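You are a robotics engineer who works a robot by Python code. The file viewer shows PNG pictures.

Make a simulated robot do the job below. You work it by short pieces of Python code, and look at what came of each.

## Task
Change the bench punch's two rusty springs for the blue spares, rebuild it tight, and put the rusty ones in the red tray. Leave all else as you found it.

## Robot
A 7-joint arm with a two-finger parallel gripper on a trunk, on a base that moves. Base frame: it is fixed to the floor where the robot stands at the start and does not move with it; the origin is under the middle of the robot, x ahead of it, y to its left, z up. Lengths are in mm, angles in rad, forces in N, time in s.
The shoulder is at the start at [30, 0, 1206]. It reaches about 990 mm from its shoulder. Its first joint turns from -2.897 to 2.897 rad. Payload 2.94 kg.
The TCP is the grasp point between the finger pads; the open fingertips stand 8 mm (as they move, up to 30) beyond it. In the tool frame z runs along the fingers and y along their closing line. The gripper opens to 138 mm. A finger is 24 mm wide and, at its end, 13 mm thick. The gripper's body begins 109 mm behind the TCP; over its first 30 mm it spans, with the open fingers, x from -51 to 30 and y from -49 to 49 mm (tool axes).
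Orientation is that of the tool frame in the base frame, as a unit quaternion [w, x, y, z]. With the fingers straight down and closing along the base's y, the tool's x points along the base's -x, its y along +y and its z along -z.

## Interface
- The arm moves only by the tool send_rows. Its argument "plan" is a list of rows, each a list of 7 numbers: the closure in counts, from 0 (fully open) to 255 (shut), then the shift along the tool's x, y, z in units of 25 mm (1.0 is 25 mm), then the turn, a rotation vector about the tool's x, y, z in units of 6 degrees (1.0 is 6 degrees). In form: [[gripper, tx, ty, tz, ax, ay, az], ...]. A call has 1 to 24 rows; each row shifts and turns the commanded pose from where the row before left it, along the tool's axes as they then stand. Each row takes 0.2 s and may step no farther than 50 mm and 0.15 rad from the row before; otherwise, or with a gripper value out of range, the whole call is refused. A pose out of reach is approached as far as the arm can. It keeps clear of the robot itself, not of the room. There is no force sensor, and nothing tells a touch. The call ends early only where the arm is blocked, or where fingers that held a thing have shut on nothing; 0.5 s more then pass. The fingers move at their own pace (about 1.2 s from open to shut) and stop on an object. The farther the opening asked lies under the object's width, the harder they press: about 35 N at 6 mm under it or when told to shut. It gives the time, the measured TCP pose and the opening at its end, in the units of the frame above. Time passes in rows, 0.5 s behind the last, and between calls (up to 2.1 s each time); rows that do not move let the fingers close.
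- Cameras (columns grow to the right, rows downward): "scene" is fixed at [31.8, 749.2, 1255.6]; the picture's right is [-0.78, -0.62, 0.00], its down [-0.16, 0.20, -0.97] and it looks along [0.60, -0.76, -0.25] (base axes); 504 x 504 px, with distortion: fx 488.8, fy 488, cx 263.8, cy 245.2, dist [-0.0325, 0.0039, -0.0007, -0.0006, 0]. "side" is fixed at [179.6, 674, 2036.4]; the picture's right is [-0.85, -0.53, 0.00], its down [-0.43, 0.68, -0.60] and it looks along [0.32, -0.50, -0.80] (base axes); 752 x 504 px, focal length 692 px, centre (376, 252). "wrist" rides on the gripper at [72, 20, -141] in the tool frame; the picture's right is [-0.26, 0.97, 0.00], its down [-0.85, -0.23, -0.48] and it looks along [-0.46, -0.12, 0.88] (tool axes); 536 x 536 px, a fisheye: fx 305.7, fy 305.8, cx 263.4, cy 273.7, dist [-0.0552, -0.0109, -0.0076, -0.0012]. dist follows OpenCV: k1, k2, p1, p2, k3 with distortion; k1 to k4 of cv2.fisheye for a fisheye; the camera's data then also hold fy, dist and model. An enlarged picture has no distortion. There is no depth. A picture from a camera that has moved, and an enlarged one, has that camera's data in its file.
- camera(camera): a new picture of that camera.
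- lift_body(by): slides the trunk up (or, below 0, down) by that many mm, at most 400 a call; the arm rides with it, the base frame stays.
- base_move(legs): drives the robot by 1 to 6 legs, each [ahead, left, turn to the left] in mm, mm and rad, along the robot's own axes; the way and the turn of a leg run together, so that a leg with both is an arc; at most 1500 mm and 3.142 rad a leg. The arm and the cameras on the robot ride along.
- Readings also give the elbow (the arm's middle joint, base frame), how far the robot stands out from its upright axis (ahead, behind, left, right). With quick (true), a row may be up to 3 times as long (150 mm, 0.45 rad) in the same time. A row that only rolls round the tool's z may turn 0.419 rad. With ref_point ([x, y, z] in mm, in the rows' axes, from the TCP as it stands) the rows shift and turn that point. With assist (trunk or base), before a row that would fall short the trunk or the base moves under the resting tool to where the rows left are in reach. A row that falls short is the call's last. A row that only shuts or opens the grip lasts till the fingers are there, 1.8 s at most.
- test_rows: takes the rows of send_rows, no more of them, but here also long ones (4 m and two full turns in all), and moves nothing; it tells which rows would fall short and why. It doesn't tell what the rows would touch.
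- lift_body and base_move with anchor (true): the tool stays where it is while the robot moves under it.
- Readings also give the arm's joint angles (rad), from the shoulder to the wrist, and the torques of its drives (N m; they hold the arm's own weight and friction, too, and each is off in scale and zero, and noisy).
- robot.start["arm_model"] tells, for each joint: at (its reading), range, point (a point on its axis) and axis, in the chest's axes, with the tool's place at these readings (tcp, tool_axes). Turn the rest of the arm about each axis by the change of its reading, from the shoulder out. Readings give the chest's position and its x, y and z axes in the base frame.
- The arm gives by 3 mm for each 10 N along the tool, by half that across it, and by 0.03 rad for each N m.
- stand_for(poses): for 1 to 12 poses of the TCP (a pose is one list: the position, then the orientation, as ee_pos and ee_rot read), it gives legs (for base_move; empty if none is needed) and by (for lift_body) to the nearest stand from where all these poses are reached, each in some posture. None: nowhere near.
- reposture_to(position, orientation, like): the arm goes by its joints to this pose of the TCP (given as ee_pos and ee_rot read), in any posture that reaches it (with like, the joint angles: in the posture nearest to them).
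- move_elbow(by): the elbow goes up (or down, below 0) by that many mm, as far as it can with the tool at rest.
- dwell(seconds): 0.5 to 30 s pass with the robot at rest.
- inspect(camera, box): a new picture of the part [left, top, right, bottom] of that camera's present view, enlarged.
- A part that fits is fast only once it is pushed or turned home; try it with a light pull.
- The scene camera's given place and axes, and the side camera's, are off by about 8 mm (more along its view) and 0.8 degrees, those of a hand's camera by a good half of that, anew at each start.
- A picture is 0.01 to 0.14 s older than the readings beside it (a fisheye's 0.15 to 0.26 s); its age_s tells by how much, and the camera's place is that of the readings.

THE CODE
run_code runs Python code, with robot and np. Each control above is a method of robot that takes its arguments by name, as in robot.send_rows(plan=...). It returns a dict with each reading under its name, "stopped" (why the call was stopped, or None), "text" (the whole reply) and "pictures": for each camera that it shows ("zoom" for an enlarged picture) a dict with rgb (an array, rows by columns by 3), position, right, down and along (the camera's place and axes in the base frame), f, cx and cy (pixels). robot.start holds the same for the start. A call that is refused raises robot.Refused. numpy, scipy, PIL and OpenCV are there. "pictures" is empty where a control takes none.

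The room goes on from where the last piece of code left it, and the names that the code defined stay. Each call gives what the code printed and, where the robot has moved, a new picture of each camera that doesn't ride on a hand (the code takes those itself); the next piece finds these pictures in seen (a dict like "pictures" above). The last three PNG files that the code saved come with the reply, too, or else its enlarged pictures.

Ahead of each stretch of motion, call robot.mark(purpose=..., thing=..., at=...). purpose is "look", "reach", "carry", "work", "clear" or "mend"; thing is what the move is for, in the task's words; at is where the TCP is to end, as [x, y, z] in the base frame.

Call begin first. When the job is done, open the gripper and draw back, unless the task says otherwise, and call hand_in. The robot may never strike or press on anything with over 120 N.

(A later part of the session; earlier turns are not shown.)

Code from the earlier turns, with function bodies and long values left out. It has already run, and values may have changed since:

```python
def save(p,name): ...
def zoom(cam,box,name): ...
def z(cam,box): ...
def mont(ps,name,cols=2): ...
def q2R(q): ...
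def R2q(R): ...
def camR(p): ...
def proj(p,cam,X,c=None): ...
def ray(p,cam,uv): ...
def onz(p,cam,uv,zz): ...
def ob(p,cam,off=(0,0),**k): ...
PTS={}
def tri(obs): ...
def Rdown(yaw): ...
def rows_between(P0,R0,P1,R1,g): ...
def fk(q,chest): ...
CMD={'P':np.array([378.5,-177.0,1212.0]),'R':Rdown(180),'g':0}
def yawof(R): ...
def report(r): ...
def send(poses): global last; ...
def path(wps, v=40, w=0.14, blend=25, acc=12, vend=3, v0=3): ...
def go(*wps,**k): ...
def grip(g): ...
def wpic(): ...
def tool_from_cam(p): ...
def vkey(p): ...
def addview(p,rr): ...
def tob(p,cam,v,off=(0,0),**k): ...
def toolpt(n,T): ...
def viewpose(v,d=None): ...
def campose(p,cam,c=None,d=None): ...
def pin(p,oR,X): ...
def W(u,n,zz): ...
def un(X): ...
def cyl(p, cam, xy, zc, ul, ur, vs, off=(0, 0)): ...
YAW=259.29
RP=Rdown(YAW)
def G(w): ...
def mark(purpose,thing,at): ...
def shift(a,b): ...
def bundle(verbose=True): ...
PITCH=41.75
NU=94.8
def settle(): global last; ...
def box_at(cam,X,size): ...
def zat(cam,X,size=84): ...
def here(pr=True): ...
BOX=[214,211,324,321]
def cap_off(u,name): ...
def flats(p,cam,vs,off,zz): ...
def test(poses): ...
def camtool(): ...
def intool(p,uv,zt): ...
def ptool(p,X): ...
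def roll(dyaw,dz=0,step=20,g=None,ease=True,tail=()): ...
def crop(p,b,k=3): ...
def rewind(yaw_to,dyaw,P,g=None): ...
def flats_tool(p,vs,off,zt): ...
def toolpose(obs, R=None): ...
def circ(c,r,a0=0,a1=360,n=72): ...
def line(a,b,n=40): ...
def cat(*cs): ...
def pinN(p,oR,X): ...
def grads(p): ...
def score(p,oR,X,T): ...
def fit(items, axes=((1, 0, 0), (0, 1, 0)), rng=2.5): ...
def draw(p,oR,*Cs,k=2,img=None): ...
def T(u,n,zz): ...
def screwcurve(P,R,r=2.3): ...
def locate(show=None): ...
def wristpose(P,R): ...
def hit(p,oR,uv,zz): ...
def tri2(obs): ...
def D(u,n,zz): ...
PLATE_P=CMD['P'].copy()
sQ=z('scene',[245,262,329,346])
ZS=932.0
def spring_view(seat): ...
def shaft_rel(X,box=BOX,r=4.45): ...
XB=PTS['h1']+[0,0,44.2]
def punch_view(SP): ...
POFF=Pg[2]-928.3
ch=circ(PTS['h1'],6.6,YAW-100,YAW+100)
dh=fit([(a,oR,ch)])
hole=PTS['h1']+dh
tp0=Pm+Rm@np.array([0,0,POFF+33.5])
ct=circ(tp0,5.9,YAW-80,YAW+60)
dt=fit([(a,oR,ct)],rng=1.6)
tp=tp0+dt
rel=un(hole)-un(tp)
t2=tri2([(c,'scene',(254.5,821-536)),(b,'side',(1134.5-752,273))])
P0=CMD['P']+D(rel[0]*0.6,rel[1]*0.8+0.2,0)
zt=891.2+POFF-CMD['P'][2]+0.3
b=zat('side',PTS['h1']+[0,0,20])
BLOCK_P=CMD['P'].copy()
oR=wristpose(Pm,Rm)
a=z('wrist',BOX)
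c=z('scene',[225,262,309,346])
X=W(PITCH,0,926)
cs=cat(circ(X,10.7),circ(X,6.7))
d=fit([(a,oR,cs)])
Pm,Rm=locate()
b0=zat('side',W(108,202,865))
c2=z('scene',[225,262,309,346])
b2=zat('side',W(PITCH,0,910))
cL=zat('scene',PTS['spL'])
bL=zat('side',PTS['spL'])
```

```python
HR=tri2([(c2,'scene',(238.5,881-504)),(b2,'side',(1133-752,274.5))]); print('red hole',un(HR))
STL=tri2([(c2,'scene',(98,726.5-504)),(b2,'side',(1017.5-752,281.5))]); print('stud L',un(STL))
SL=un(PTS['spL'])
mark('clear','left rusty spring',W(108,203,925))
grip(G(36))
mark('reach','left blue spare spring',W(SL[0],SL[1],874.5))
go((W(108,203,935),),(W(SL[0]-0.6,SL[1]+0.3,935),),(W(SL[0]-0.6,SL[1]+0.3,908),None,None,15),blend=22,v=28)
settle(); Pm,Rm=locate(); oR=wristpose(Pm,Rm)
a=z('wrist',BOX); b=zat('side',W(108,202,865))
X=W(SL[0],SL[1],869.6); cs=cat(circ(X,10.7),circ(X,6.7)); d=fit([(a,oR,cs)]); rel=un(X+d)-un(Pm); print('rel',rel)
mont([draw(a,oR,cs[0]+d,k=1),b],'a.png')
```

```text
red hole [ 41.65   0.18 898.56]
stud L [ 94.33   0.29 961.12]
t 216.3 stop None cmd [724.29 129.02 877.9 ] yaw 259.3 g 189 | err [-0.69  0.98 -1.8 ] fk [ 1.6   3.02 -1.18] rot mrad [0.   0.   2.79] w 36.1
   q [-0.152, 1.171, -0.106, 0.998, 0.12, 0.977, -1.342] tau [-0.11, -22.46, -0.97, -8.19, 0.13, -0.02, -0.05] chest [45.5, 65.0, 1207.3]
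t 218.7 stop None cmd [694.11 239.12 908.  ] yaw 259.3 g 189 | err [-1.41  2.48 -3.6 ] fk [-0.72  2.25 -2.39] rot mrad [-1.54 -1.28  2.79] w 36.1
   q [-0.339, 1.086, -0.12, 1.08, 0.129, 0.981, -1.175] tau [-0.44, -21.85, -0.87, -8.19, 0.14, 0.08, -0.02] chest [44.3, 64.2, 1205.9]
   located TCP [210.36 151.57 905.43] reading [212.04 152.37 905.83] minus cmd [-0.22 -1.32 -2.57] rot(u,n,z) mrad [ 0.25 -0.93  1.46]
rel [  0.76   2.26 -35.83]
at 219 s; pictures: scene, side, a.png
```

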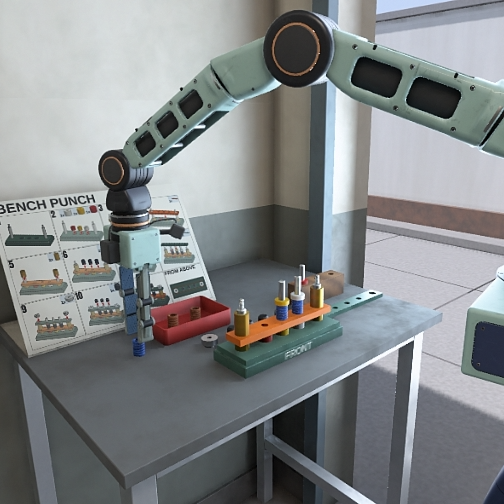

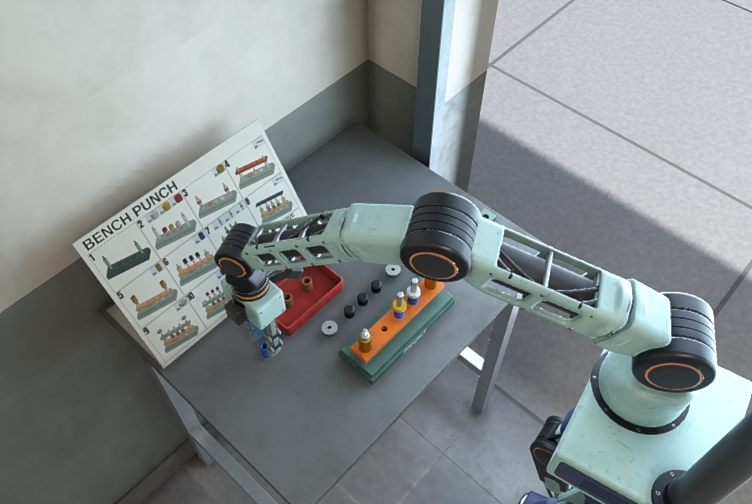

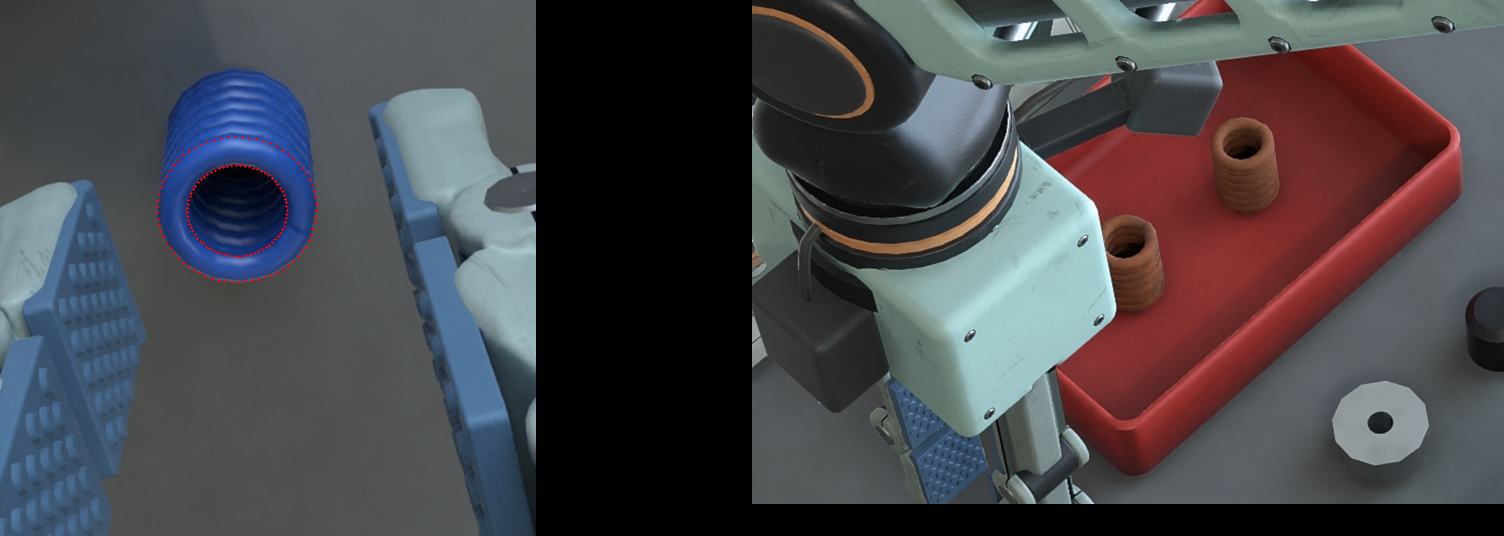

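```python
P0=CMD['P']+D(0.5,1.8,-31.2)
go((P0,None,None,12))
settle(); Pm,Rm=locate(); oR=wristpose(Pm,Rm)
a=z('wrist',BOX); d=fit([(a,oR,cs)]); rel=un(X+d)-un(Pm); print('rel',rel)
uv=pinN(a,oR,circ(X+d,8.7,n=24)[0]).astype(int); col=a['rgb'][uv[:,1],uv[:,0]].astype(float); print(col.mean(0))
assert np.mean(col[:,2]>col[:,0]+25)>0.9 and abs(rel[1])<2.5
mark('carry','left blue spare spring',W(PITCH,0,931))
grip(G(10))
assert 18<last['gripper_width']<24
settle(); Pg,Rg=locate(); SOFF=Pg[2]-842.2
go((P0+D(0,0,12),None,None,12),(P0+D(0,0,148),),(W(PITCH-0.8,-0.3,1022),),(W(PITCH-0.8,-0.3,962),None,None,18),blend=22)
settle(); Pm,Rm=locate(); oR=wristpose(Pm,Rm)
a,im,ST=spring_view(HR); c=z('scene',[225,262,309,346])
mont([im[:1000,200:850],c],'a.png')
```

```text
t 220.4 stop None cmd [695.97 239.28 876.8 ] yaw 259.3 g 189 | err [-1.37  2.32 -1.9 ] fk [-0.75  2.07 -0.86] rot mrad [-1.54 -1.28  2.79] w 36.1
   q [-0.333, 1.145, -0.113, 1.052, 0.129, 0.951, -1.173] tau [-0.37, -22.49, -0.96, -8.04, 0.22, -0.08, 0.02] chest [44.2, 64.2, 1205.9]
   located TCP [211.62 153.49 876.19] reading [212.71 152.78 876.74] minus cmd [ 0.54 -1.19 -0.61] rot(u,n,z) mrad [1.63 1.05 0.47]
rel [-0.29  0.12 -6.59]
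[ 48.62  88.42 174.71]
t 221.7 stop None cmd [695.97 239.28 876.8 ] yaw 259.3 g 237 | err [-1.37  2.32 -1.8 ] fk [-1.06  1.87 -1.47] rot mrad [0.   0.   2.79] w 21.7
   q [-0.333, 1.145, -0.113, 1.054, 0.129, 0.949, -1.173] tau [-0.09, -22.18, -0.81, -8.27, 0.13, 0.01, -0.01] chest [44.2, 64.2, 1205.9]
   located TCP [211.6  153.54 876.08] reading [212.78 152.76 876.63] minus cmd [ 0.52 -1.15 -0.72] rot(u,n,z) mrad [1.64 0.88 0.48]
t 225.9 stop None cmd [512.07 100.92 962.  ] yaw 259.3 g 237 | err [-0.37  2.98 -2.9 ] fk [-0.12  2.15 -2.4 ] rot mrad [1.54 1.28 2.79] w 21.7
   q [-0.222, 0.536, -0.161, 2.002, 0.143, 0.616, -1.419] tau [-0.04, -14.9, -0.02, -6.66, 0.08, -0.08, 0.01] chest [44.2, 64.2, 1205.9]
   located TCP [ 42.53   0.24 960.34] reading [ 43.57  -0.16 959.94] minus cmd [ 1.58  0.54 -1.66] rot(u,n,z) mrad [ 0.31 -0.74  1.2 ]
spring [ 42.43   0.17 953.56] in tool [0.09 0.06 6.78] hole [ 41.65   0.77 898.56] rel [ -0.79   0.6  -55.  ]
at 226 s; pictures: scene, side, a.png
```

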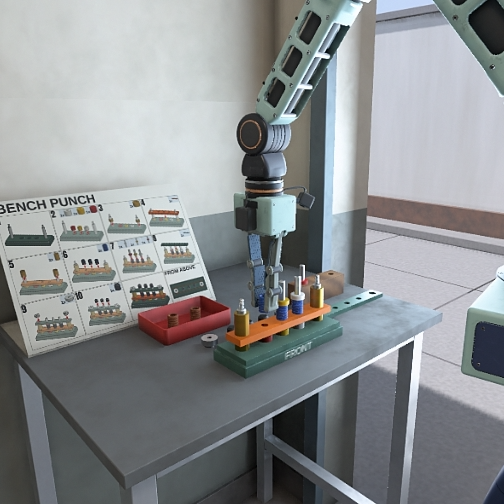

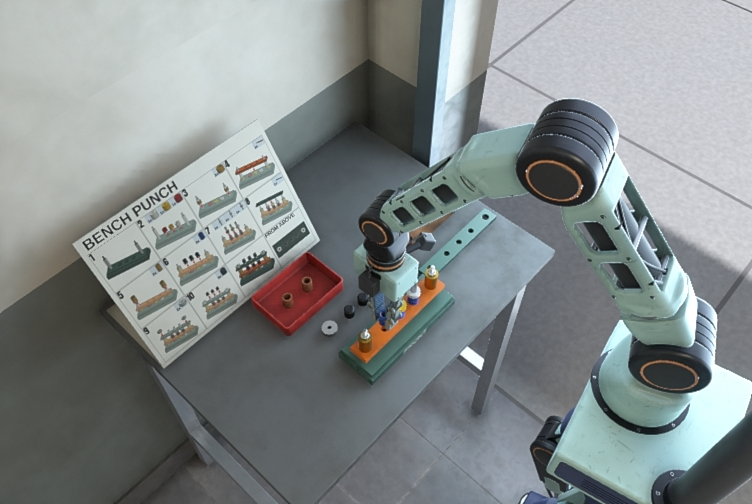

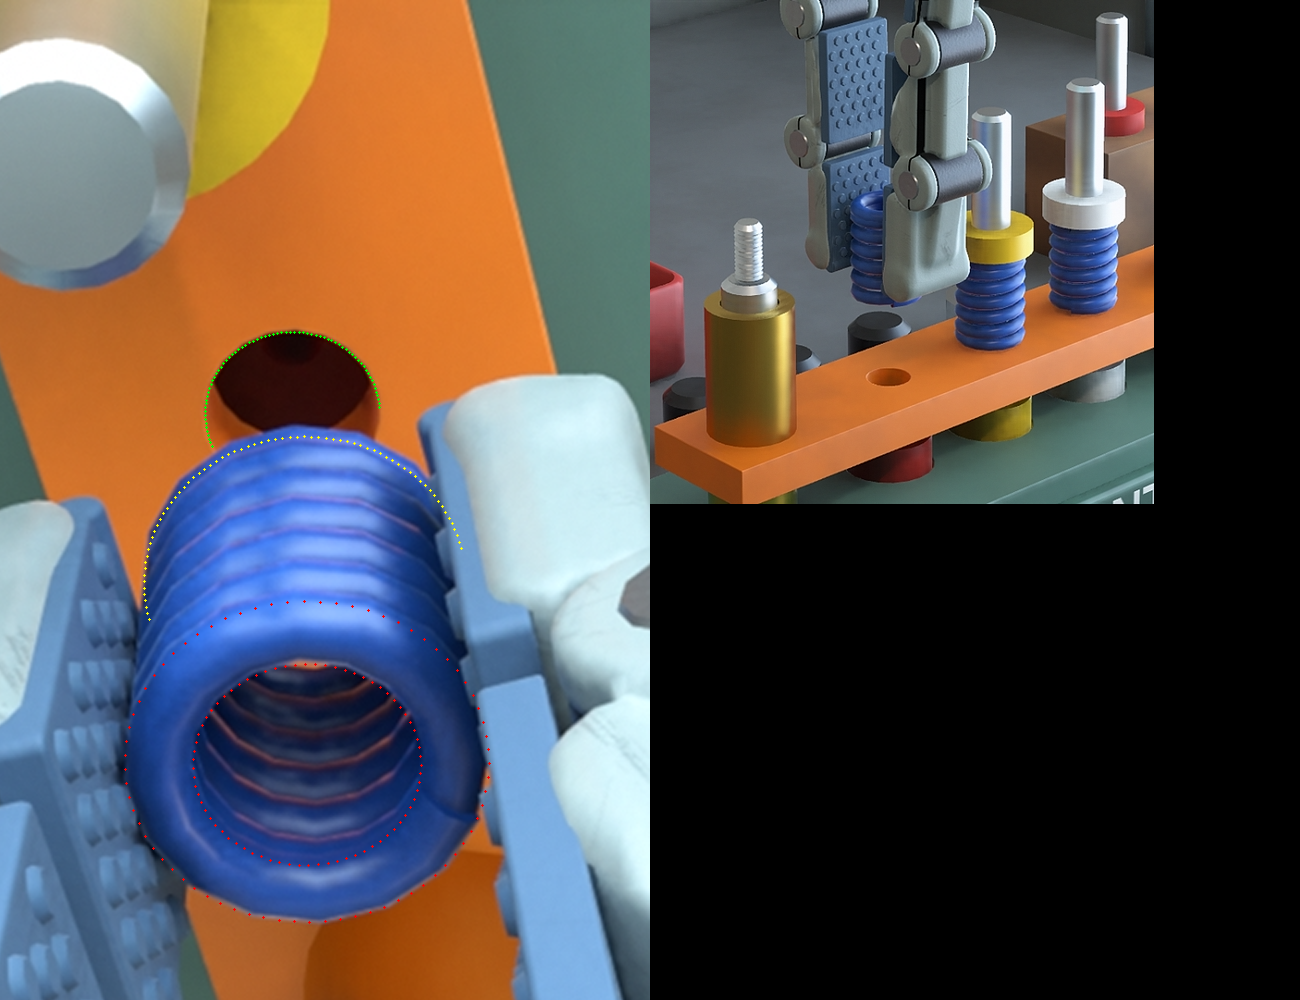

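```python
P0=CMD['P']+D(-0.15,0.55,0); dz=898.7+SOFF+0.6-CMD['P'][2]
go((P0+D(0,0,dz+6),None,None,12),(P0+D(0,0,dz),None,None,4),vend=2)
settle(); report(last); Pm,Rm=locate(); oR=wristpose(Pm,Rm)
print('spring',un(Pm+Rm@ST),'hole',un(HR))
a=z('wrist',[214,195,324,305]); c=z('scene',[225,262,309,346]); b=zat('side',W(PITCH,0,910))
mont([a,draw(b,campose(b,'side'),circ(HR+[0,0,1.8],10.8)[0],k=1),draw(c,campose(c,'scene'),circ(HR+[0,0,1.8],10.8,n=24)[0],k=1)],'a.png')
```

```text
t 227.4 stop None cmd [512.58 100.67 933.18] yaw 259.3 g 237 | err [-1.18  4.23  1.42] fk [-0.27  3.16  0.39] rot mrad [-0.26 -2.82  2.79] w 21.7
   q [-0.206, 0.593, -0.141, 2.005, 0.154, 0.552, -1.428] tau [-0.54, -12.49, -0.76, -5.06, 0.14, -0.03, 0.03] chest [43.8, 64.2, 1206.0]
t 227.9 stop None cmd [512.58 100.67 933.18] yaw 259.3 g 237 | err [-1.18  4.23  1.42] fk [-0.49  3.02  0.35] rot mrad [0.   0.   2.79] w 21.7
   q [-0.208, 0.593, -0.143, 2.005, 0.154, 0.553, -1.426] tau [-0.37, -13.59, -0.62, -5.26, 0.2, -0.05, -0.01] chest [43.8, 64.2, 1205.9]
   located TCP [ 42.48   0.08 934.  ] reading [ 42.84  -0.44 935.  ] minus cmd [ 1.68 -0.17  0.82] rot(u,n,z) mrad [-1.63 -1.8   1.98]
spring [ 42.38   0.03 927.22] hole [ 41.65   0.18 898.56]
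at 228 s; pictures: scene, side, a.png
```

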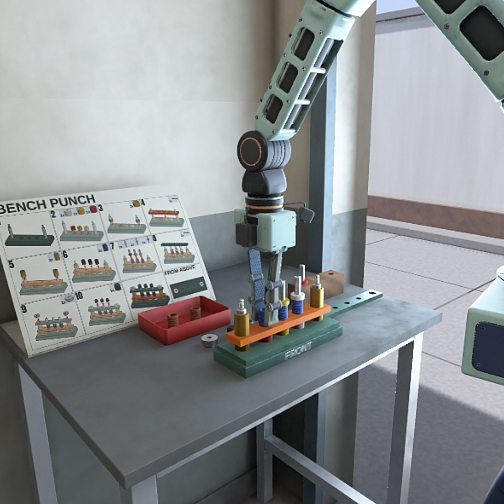

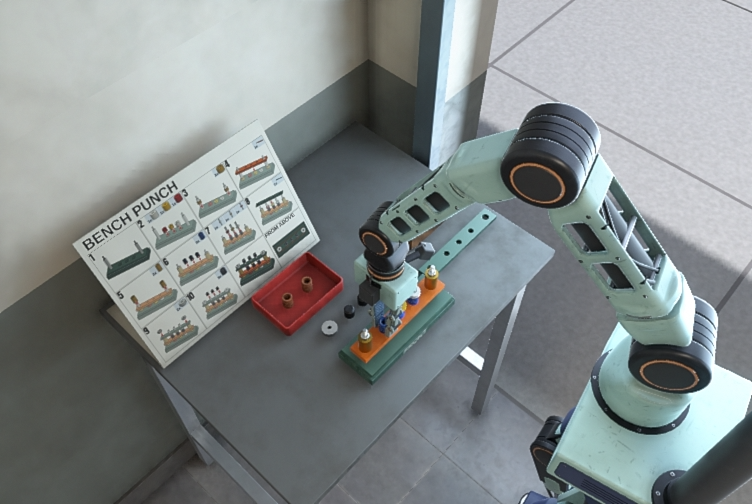

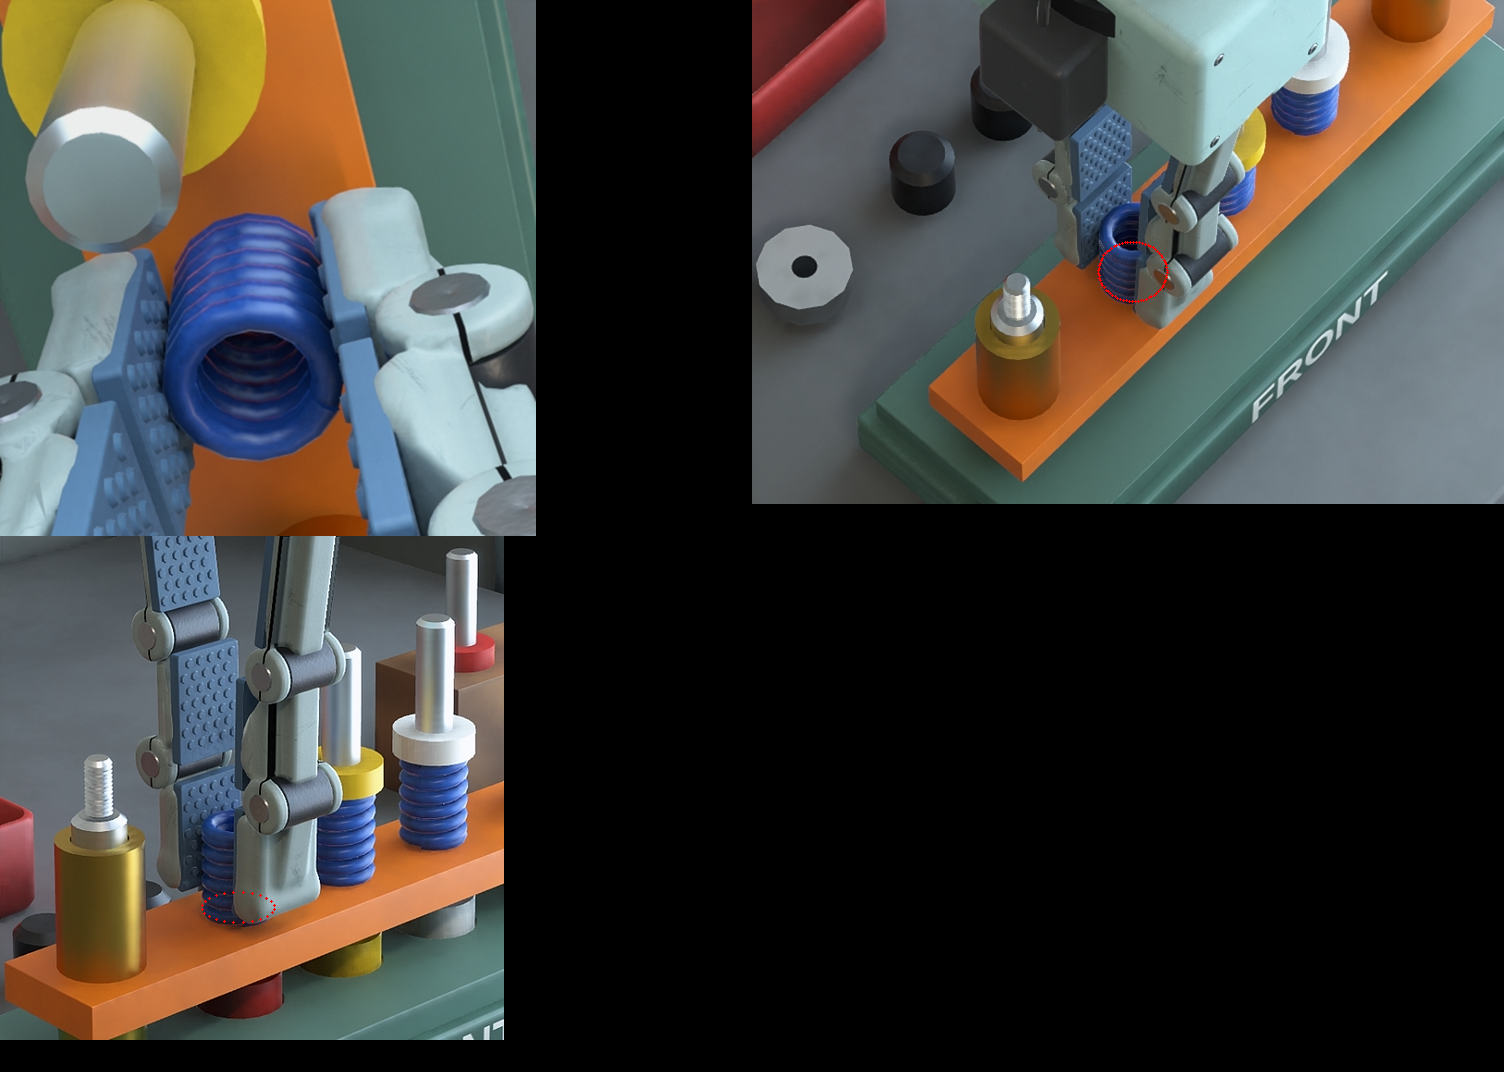

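```python
mark('clear','left blue spare spring',CMD['P']+D(0,0,45))
grip(G(32))
mark('reach','red punch',BLOCK_P)
tb=BLOCK_P+D(-0.4,-0.5,0)
go((CMD['P']+D(0,0,35),None,None,15),(CMD['P']+D(0,0,90),),(tb+D(0,0,88),None,G(24)),(tb+D(0,0,41),None,None,18),blend=20)
settle(); Pm,Rm=locate(); oR=wristpose(Pm,Rm)
im,rel=shaft_rel(XB)
c=z('scene',[225,262,309,346]); b=zat('side',W(PITCH,0,910))
mont([im,b,c],'a.png')
```

```text
t 228.5 stop None cmd [512.58 100.67 933.18] yaw 259.3 g 196 | err [-0.78  5.23 -1.78] fk [-0.6   2.91 -1.56] rot mrad [-1.54 -1.28  2.79] w 31.4
   q [-0.206, 0.597, -0.141, 2.005, 0.154, 0.55, -1.428] tau [-0.15, -15.47, -0.56, -5.76, 0.2, -0.01, -0.03] chest [44.0, 64.2, 1205.8]
t 232.1 stop None cmd [ 596.8  -150.94  972.03] yaw 259.3 g 211 | err [-0.4   1.84 -1.63] fk [-0.    2.47 -2.47] rot mrad [-0.26 -2.82  2.79] w 23.6
   q [0.267, 0.777, -0.18, 1.503, 0.168, 0.876, -1.888] tau [-0.17, -18.28, -0.77, -7.72, 0.16, -0.08, -0.01] chest [43.8, 64.4, 1206.5]
   located TCP [-188.68  129.73  971.26] reading [-188.87  130.33  971.21] minus cmd [ 2.1  -0.03 -0.77] rot(u,n,z) mrad [-2.32  0.9   1.03]
shaft [-188.83  130.16  935.38] rel [ -0.15   0.43 -35.88]
at 233 s; pictures: scene, side, a.png
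```

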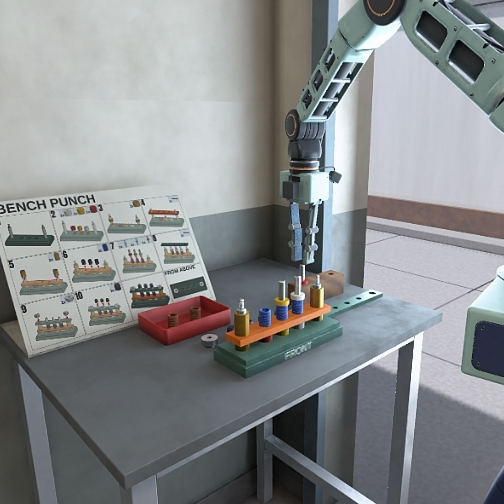

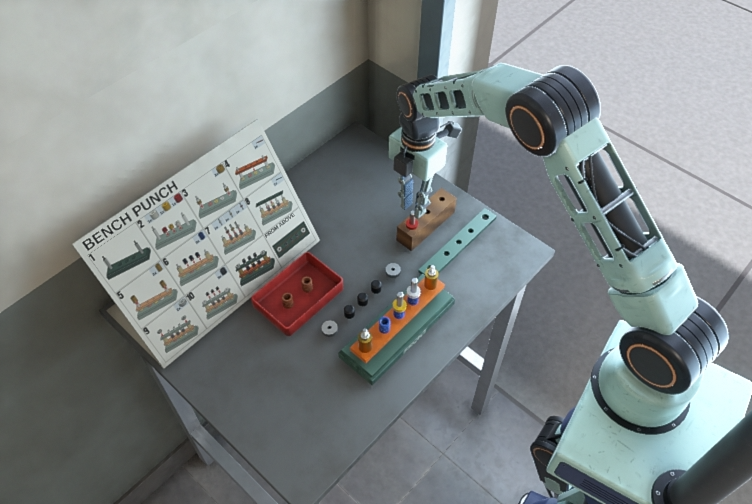

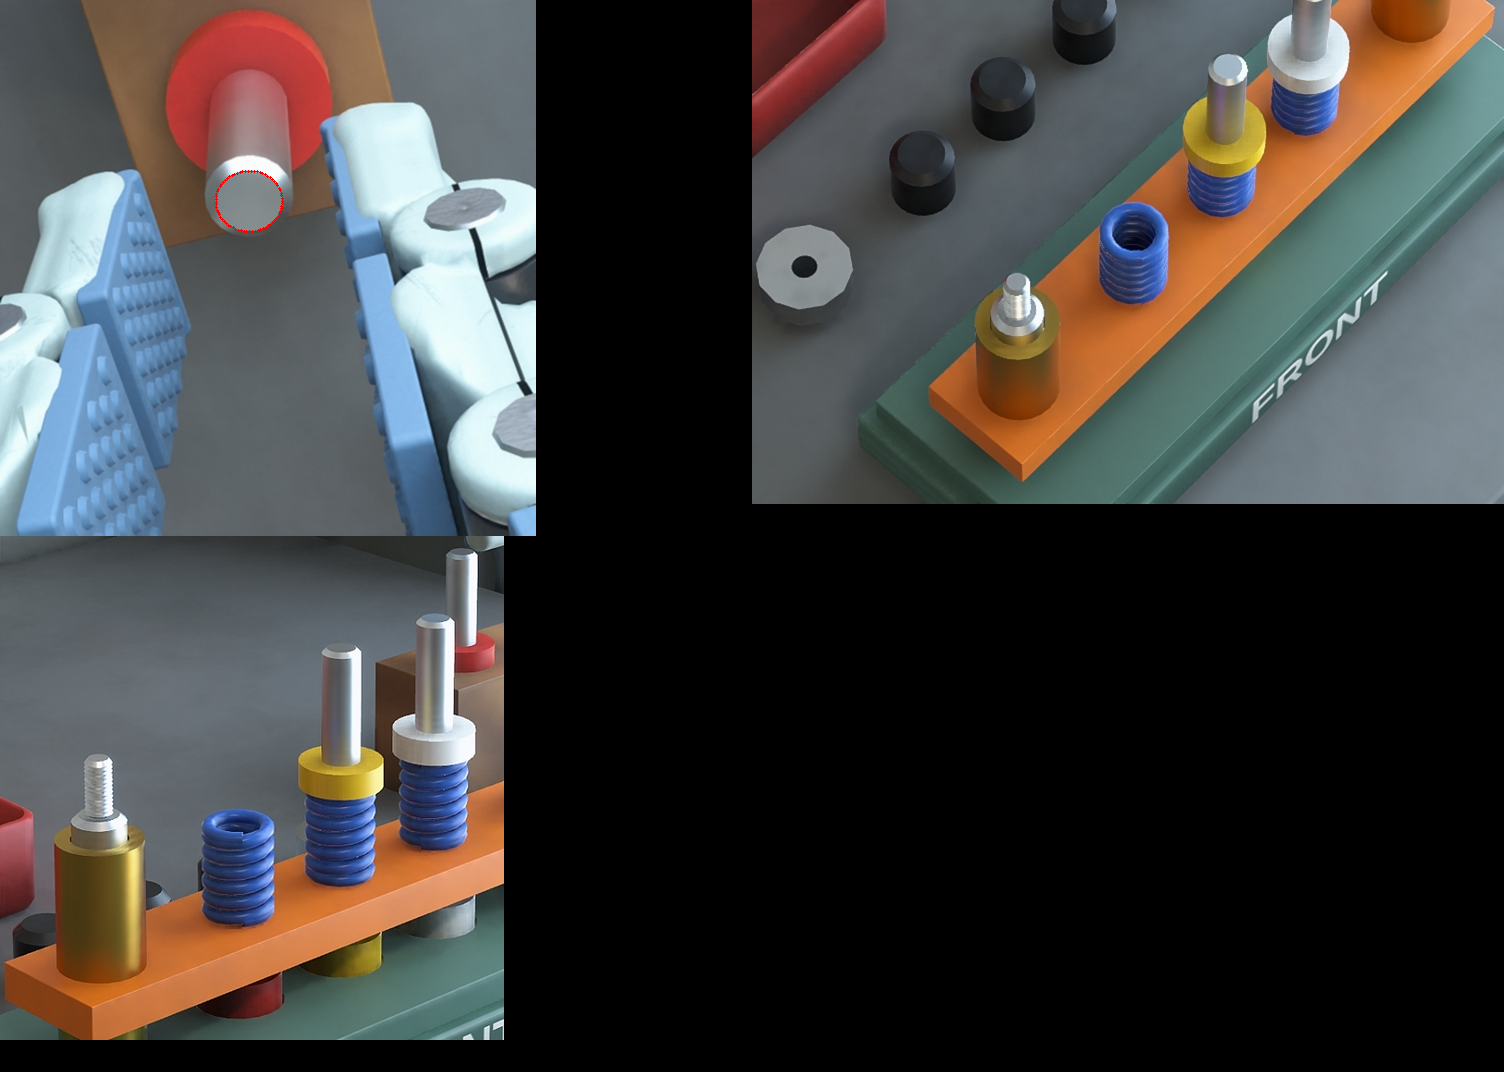

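```python
SPR=tri2([(c,'scene',(238,823-536)),(b,'side',(1134-752,229))]); print('spring top',un(SPR))
P0=CMD['P']+D(0.1,0.7,-40.2)
go((P0,None,None,14))
settle(); Pm,Rm=locate(); oR=wristpose(Pm,Rm); im,rel=shaft_rel(XB)
assert abs(rel[1])<2.5 and abs(rel[0])<3
mark('carry','red punch',W(PITCH,0,968.4))
P0=CMD['P']+D(0,rel[1]*0.7,0)
send([(P0,RP,G(19)),(P0,RP,255)])
assert 10<last['gripper_width']<13.5
settle(); Pg,Rg=locate(); POFF=Pg[2]-891.2
go((P0+D(0,0,20),None,None,7),(P0+D(0,0,50),None,None,12),(P0+D(0,0,140),),(W(PITCH-0.9,0.2,1072),),(W(PITCH-0.9,0.2,928.4+POFF+45+5),None,None,14),blend=20)
settle(); Pm,Rm=locate(); oR=wristpose(Pm,Rm)
def punch_view2(SP):
    a=z('wrist',[214,170,324,280]); aT=z('wrist',BOX)
    S=np.array([SP[0],SP[1],926.2]); cs=cat(circ(S,10.7,YAW-130,YAW+130),circ(S,6.7,YAW-110,YAW+110)); ds=fit([(a,oR,cs)])
    tp0=Pm+Rm@np.array([0,0,POFF+33.5]); ct=circ(tp0,5.9,YAW-80,YAW+60); dt=fit([(a,oR,ct)],rng=1.8)
    top0=Pm+Rm@np.array([0,0,POFF-44.2]); dtop=fit([(aT,oR,circ(top0,4.45))])
    print('spring',un(S+ds),'shoulder',un(tp0+dt),'top',un(top0+dtop),'rel',un(S+ds)-un(tp0+dt))
    return draw(a,oR,cs[0]+ds,ct[0]+dt,k=3)[500:1150,420:1070]
im=punch_view2(SPR)
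c=z('scene',[225,262,309,346]); b=zat('side',W(PITCH,0,910))
mont([im,b,c],'a.png')
```

```text
spring top [ 42.02  -0.13 927.48]
t 233.8 stop None cmd [ 597.51 -150.97  931.83] yaw 259.3 g 211 | err [ 0.79  0.67 -2.03] fk [-0.43  0.91 -1.16] rot mrad [-0.26 -2.82  2.79] w 23.6
   q [0.262, 0.846, -0.19, 1.503, 0.201, 0.81, -1.913] tau [-0.18, -20.04, -1.18, -7.11, 0.16, -0.09, -0.04] chest [43.1, 64.0, 1205.8]
   located TCP [-189.86  130.57  931.59] reading [-190.36  130.87  932.19] minus cmd [ 0.81  0.1  -0.24] rot(u,n,z) mrad [-1.08  2.3   1.2 ]
shaft [-188.86  129.96  935.38] rel [ 1.   -0.61  3.8 ]
t 235.3 stop None cmd [ 597.08 -150.89  931.83] yaw 259.3 g 255 | err [ 0.12  1.79 -0.53] fk [-1.61  1.33 -2.06] rot mrad [-0.26 -2.82  2.79] w 12.2
   q [0.262, 0.845, -0.19, 1.508, 0.201, 0.808, -1.913] tau [0.19, -18.87, -1.35, -7.5, 0.17, -0.05, 0.0] chest [43.1, 64.1, 1205.7]
   located TCP [-189.64  129.88  931.66] reading [-189.76  131.94  930.91] minus cmd [ 1.03 -0.16 -0.17] rot(u,n,z) mrad [-1.39 -0.29 -0.07]
t 240.4 stop None cmd [ 512.54  100.73 1018.86] yaw 259.3 g 255 | err [-1.04  4.07 -1.36] fk [-1.38  3.15 -1.14] rot mrad [1.54 1.28 2.79] w 12.2
   q [-0.195, 0.415, -0.127, 1.976, 0.079, 0.756, -1.363] tau [0.5, -13.8, -0.7, -7.63, 0.21, -0.01, 0.0] chest [43.2, 64.1, 1205.5]
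   located TCP [  43.3     0.05 1018.03] reading [  44.25   -1.4  1019.43] minus cmd [ 2.45 -0.15 -0.83] rot(u,n,z) mrad [1.16 2.09 0.46]
spring [ 43.13  -0.26 926.2 ] shoulder [ 43.23  -0.39 944.07] top [  43.62    0.03 1021.77] rel [ -0.1    0.13 -17.87]
at 241 s; pictures: scene, side, a.png
```

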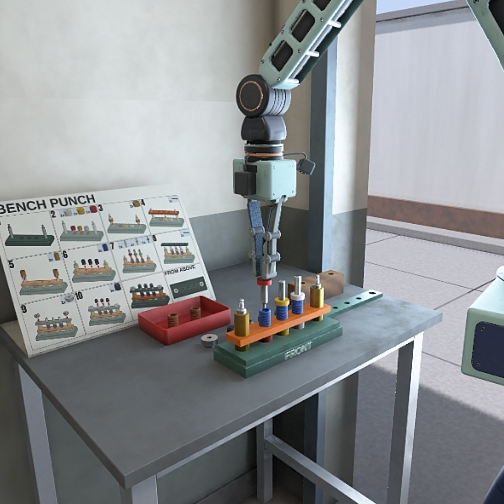

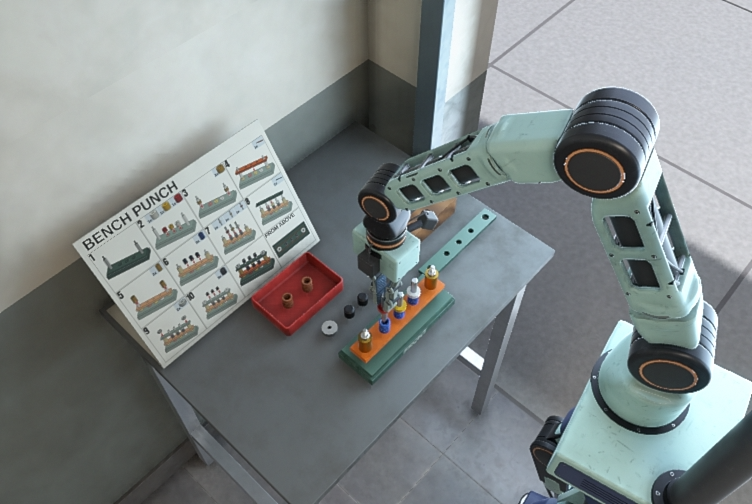

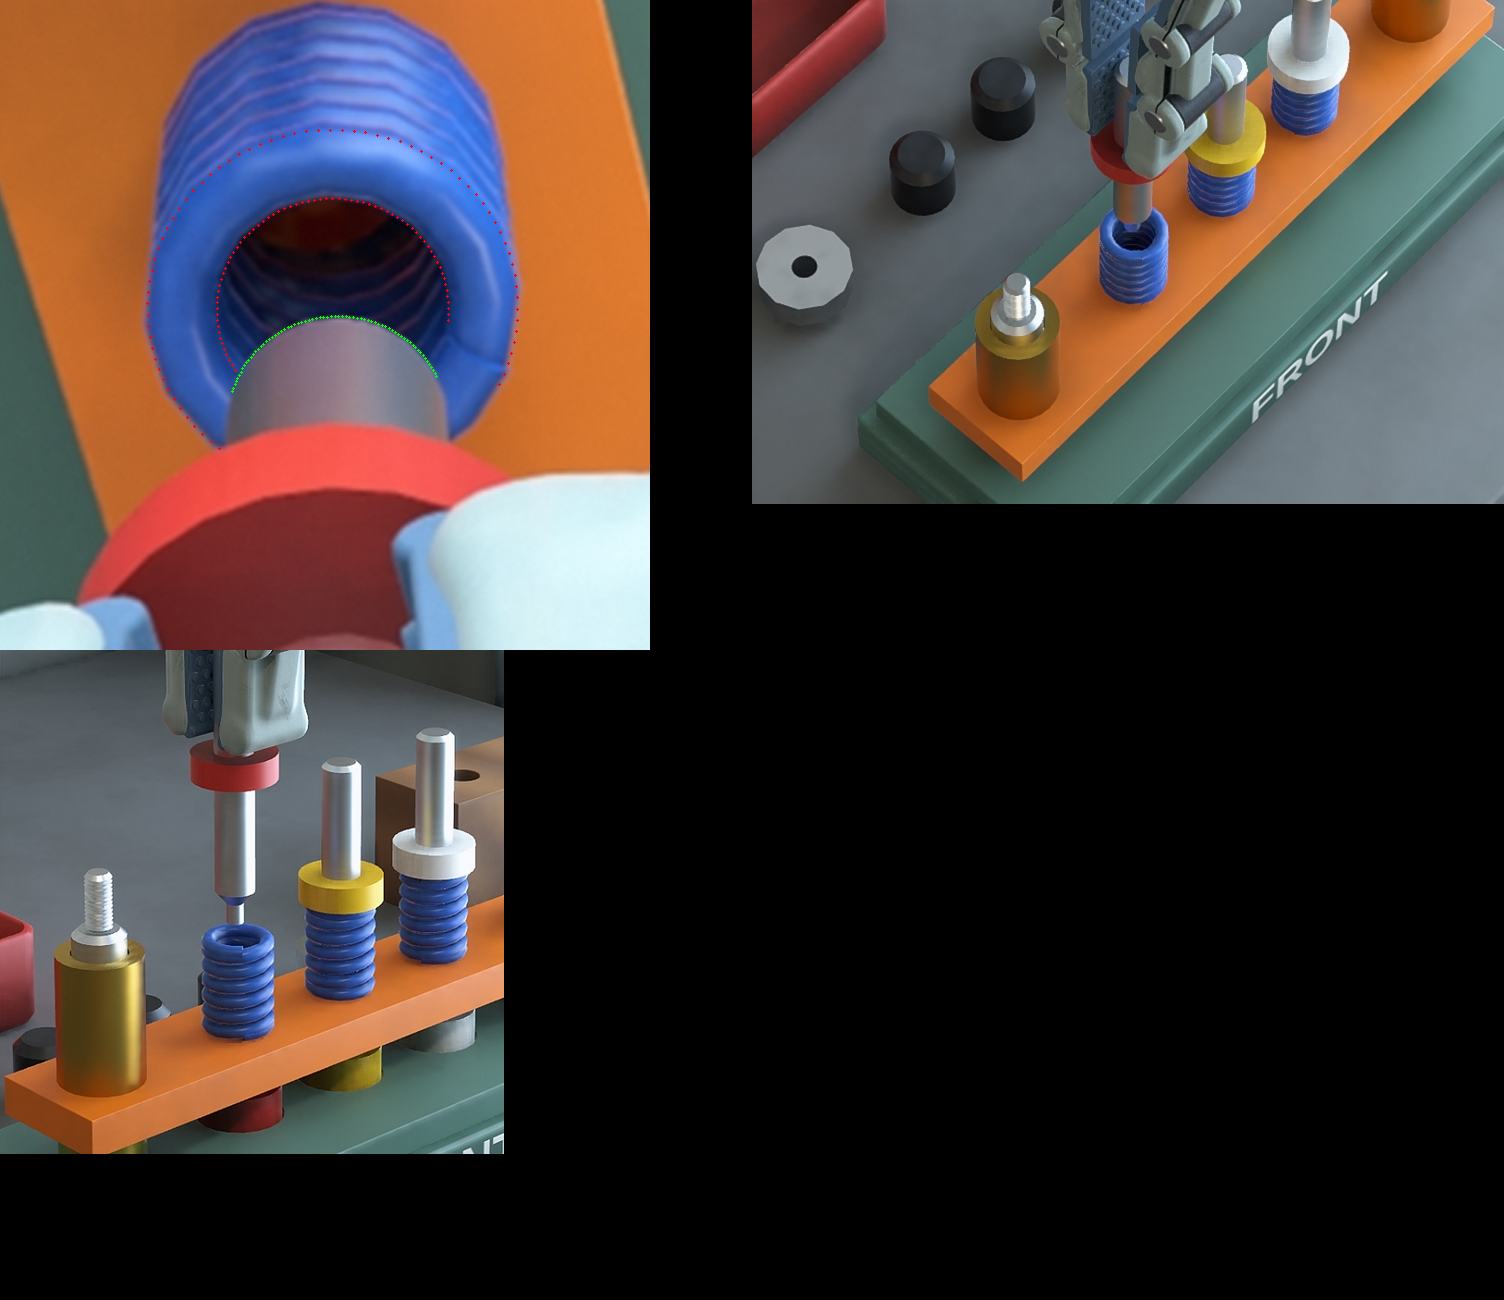

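```python
SH=Rm.T@(W(43.23,-0.39,944.07)-Pm); TPv=Rm.T@(W(43.62,0.03,1021.77)-Pm)
P0=CMD['P']+D(-0.8,0.2,0)
go((P0+D(0,0,-5),None,None,4),(P0+D(0,0,-41),None,None,6))
settle(); Pm,Rm=locate(); assert Pm[2]-CMD['P'][2]<1.5
print('shoulder',un(Pm+Rm@SH),'top',un(Pm+Rm@TPv))
c=z('scene',[225,262,309,346]); b=zat('side',W(PITCH,0,910))
mont([draw(c,campose(c,'scene'),circ([HR[0],HR[1],Pm[2]-POFF],12.9,n=24)[0],k=1),draw(b,campose(b,'side'),circ([HR[0],HR[1],Pm[2]-POFF],12.9,n=24)[0],circ([HR[0],HR[1],Pm[2]-POFF],12.9,n=24)[0],k=1)],'a.png')
```

```text
t 242.8 stop None cmd [512.59  99.91 977.86] yaw 259.3 g 255 | err [ 0.71  1.69 -1.76] fk [-0.78  0.68 -1.63] rot mrad [1.54 1.28 2.79] w 12.2
   q [-0.204, 0.499, -0.147, 1.997, 0.119, 0.653, -1.405] tau [-0.23, -15.37, -0.71, -7.13, 0.07, -0.08, 0.04] chest [43.1, 64.1, 1205.6]
   located TCP [ 40.33   1.09 976.48] reading [ 39.93   0.86 976.33] minus cmd [ 0.28  0.69 -1.38] rot(u,n,z) mrad [0.22 1.84 0.48]
shoulder [ 40.25   0.72 902.52] top [ 40.65   1.07 980.22]
at 243 s; pictures: scene, side, a.png
```

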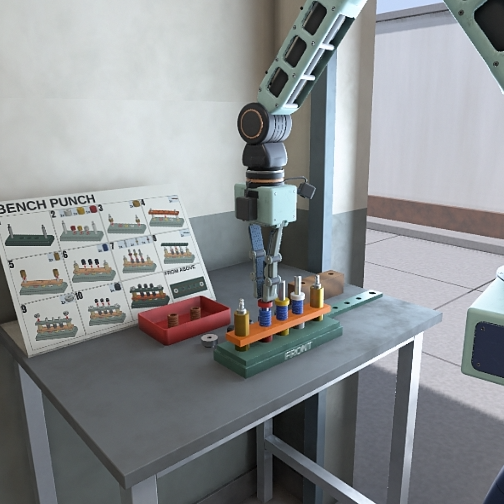

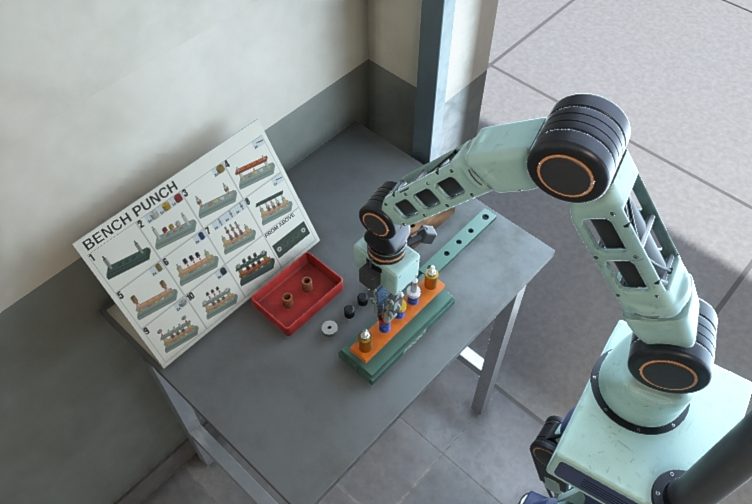

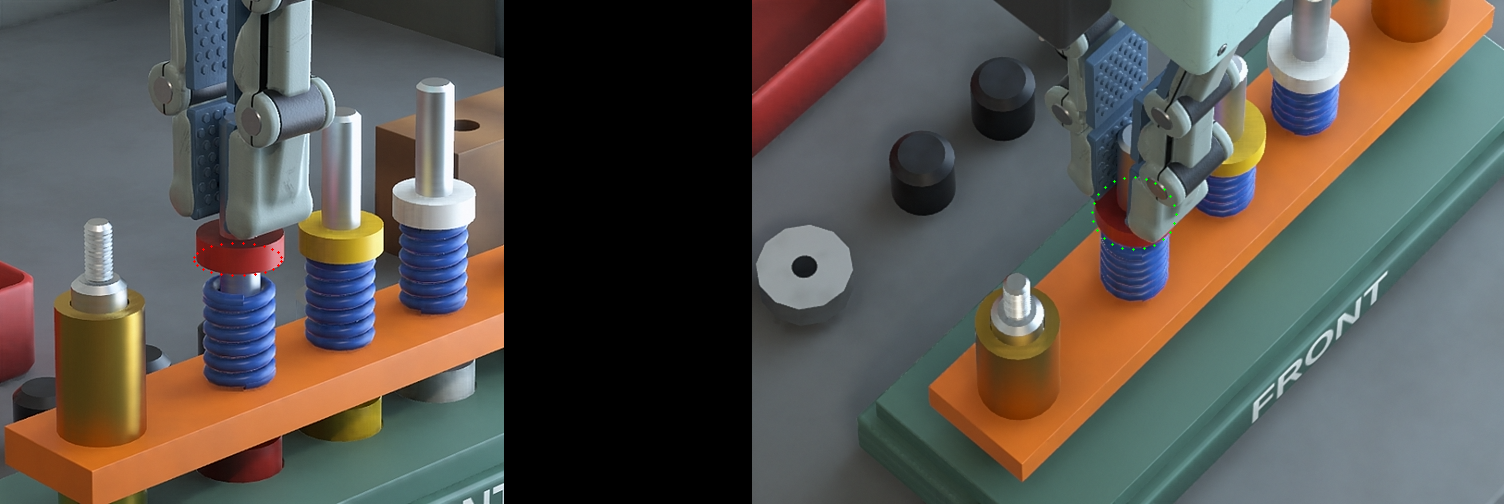

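```python
P0=CMD['P']+D(0.8,-0.25,0); zt=928.4+POFF+0.7-CMD['P'][2]
go((P0+D(0,0,-1.5),None,None,2),(P0+D(0,0,zt),None,None,3),vend=2,v0=2)
settle(); report(last); Pm,Rm=locate()
print('shoulder',un(Pm+Rm@SH),'top',un(Pm+Rm@TPv))
c=z('scene',[245,262,329,346]); a=z('wrist',BOX)
mont([a,c,sQ],'a.png',3)
```

```text
t 244.5 stop None cmd [512.49 100.74 969.56] yaw 259.3 g 255 | err [ 0.31  2.16 -0.86] fk [-1.2   1.4  -1.18] rot mrad [0.   0.   2.79] w 12.2
   q [-0.202, 0.515, -0.141, 2.0, 0.122, 0.634, -1.405] tau [0.02, -13.39, -0.36, -6.47, 0.2, 0.0, 0.0] chest [42.9, 64.1, 1205.6]
t 245.0 stop None cmd [512.49 100.74 969.56] yaw 259.3 g 255 | err [ 0.31  2.16 -0.86] fk [-1.2   1.4  -1.18] rot mrad [0.   0.   2.79] w 12.2
   q [-0.202, 0.515, -0.141, 2.0, 0.122, 0.634, -1.405] tau [-0.2, -13.86, -0.75, -6.09, 0.2, -0.04, 0.03] chest [42.9, 64.1, 1205.6]
   located TCP [ 41.43   0.4  968.67] reading [ 41.44   0.45 969.37] minus cmd [ 0.58  0.25 -0.89] rot(u,n,z) mrad [-0.23  3.67  0.99]
shoulder [ 41.48   0.06 894.71] top [ 41.75   0.38 972.41]
at 245 s; pictures: scene, side, a.png
```

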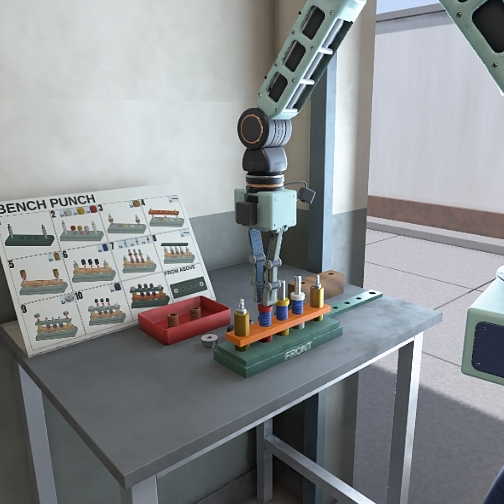

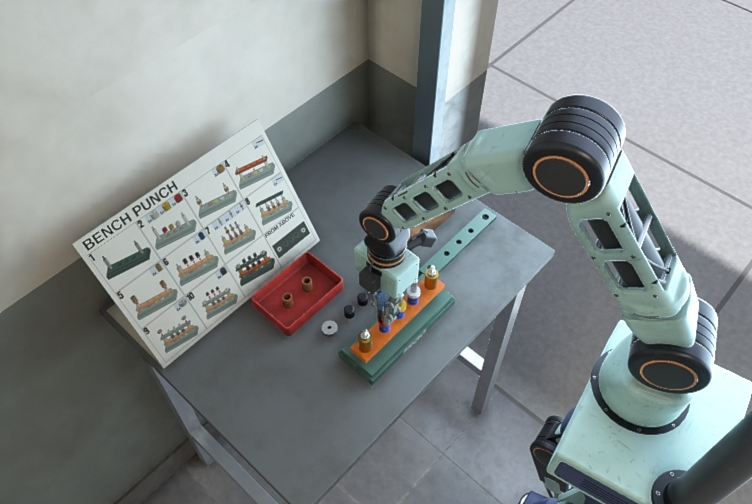

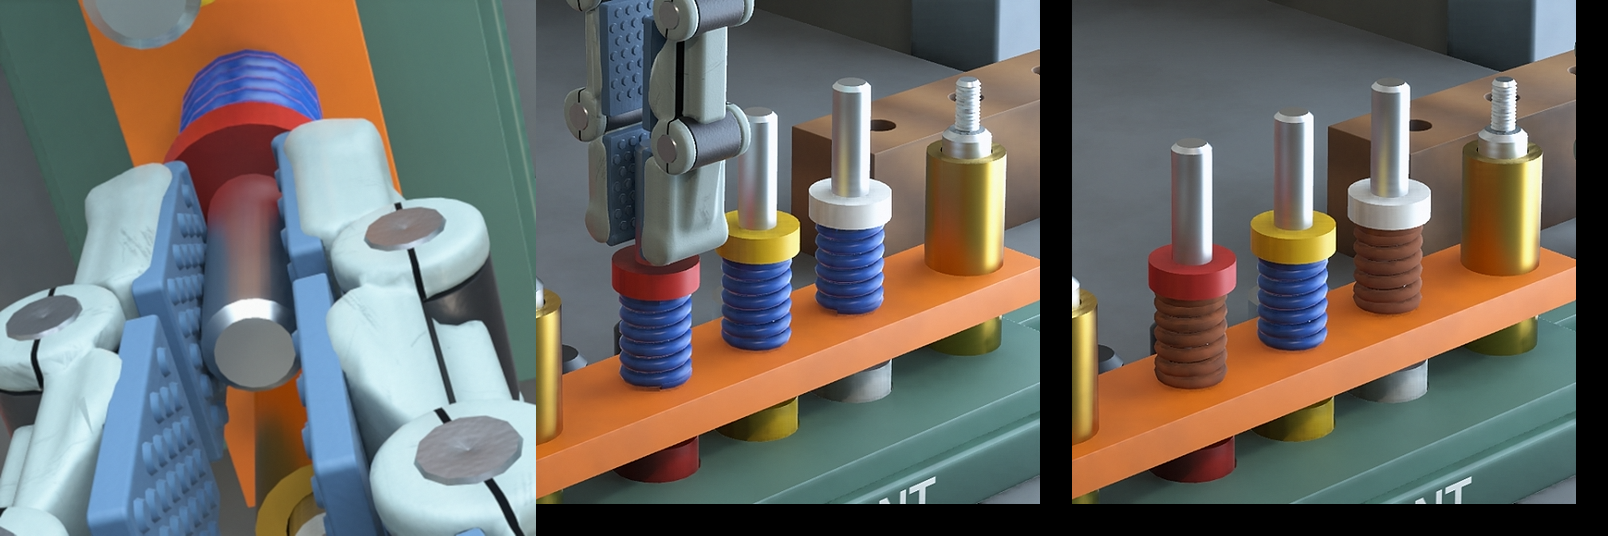

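```python
print(un(PLATE_P))
mark('clear','red punch',CMD['P']+D(0,0,42))
grip(G(24))
mark('reach','top plate',PLATE_P)
tp=PLATE_P+D(-1.6,-0.2,0)
go((CMD['P']+D(0,0,30),None,None,14),(CMD['P']+D(0,0,56),),(tp+D(0,0,150),None,G(46)),(tp+D(0,0,19),None,None,25),blend=25)
settle(); Pm,Rm=locate(); oR=wristpose(Pm,Rm)
def plate_holes(C0,zz):
    out=[];ims=[]
    for du,r in((-NU,8.85),(-PITCH,6.7),(0,6.7),(PITCH,6.7),(NU,8.85)):
        X=C0+D(du,0,0); X[2]=zz
        a=zat('wrist',X,90); cs=circ(X,r); d=fit([(a,oR,cs)],rng=3); out.append(un(X+d)); ims.append(draw(a,oR,cs[0]+d,k=1))
    out=np.array(out); print(out,'yaw mrad',np.polyfit(out[:,0],out[:,1],1)[0]*1e3)
    return out,ims
out,ims=plate_holes(W(-248.5,45,0),852.5)
c=z('scene',[245,262,329,346]); b=zat('side',W(0,0,940))
mont(ims+[c],'a.png',3); save(b,'b.png')
```

```text
[-247.3   45.   872.9]
t 245.6 stop None cmd [512.49 100.74 969.56] yaw 259.3 g 211 | err [ 0.21  2.16 -0.96] fk [-2.17  1.29 -1.64] rot mrad [0.   0.   2.79] w 23.9
   q [-0.202, 0.515, -0.141, 2.002, 0.122, 0.634, -1.405] tau [-0.47, -13.93, -0.58, -6.86, 0.15, 0.05, 0.01] chest [43.0, 64.1, 1205.6]
t 249.7 stop None cmd [ 502.51 -192.26  891.9 ] yaw 259.3 g 170 | err [-0.31  1.26 -1.3 ] fk [-1.94  0.57 -1.46] rot mrad [ 2.82 -0.26  2.79] w 46.2
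   q [0.422, 0.789, -0.154, 1.78, 0.201, 0.588, -2.086] tau [-0.11, -17.95, -0.67, -6.2, 0.18, -0.15, -0.06] chest [43.0, 64.1, 1205.5]
   located TCP [-247.98   44.16  891.65] reading [-248.39   43.88  890.25] minus cmd [ 0.92 -0.64 -0.25] rot(u,n,z) mrad [-0.36  3.32  1.02]
[[-342.55   44.72  852.5 ]
 [-290.03   44.8   852.5 ]
 [-248.41   44.73  852.5 ]
 [-206.9    44.72  852.5 ]
 [-154.14   44.78  852.5 ]] yaw mrad 0.1142745437289971
at 250 s; pictures: scene, side, a.png, b.png
```

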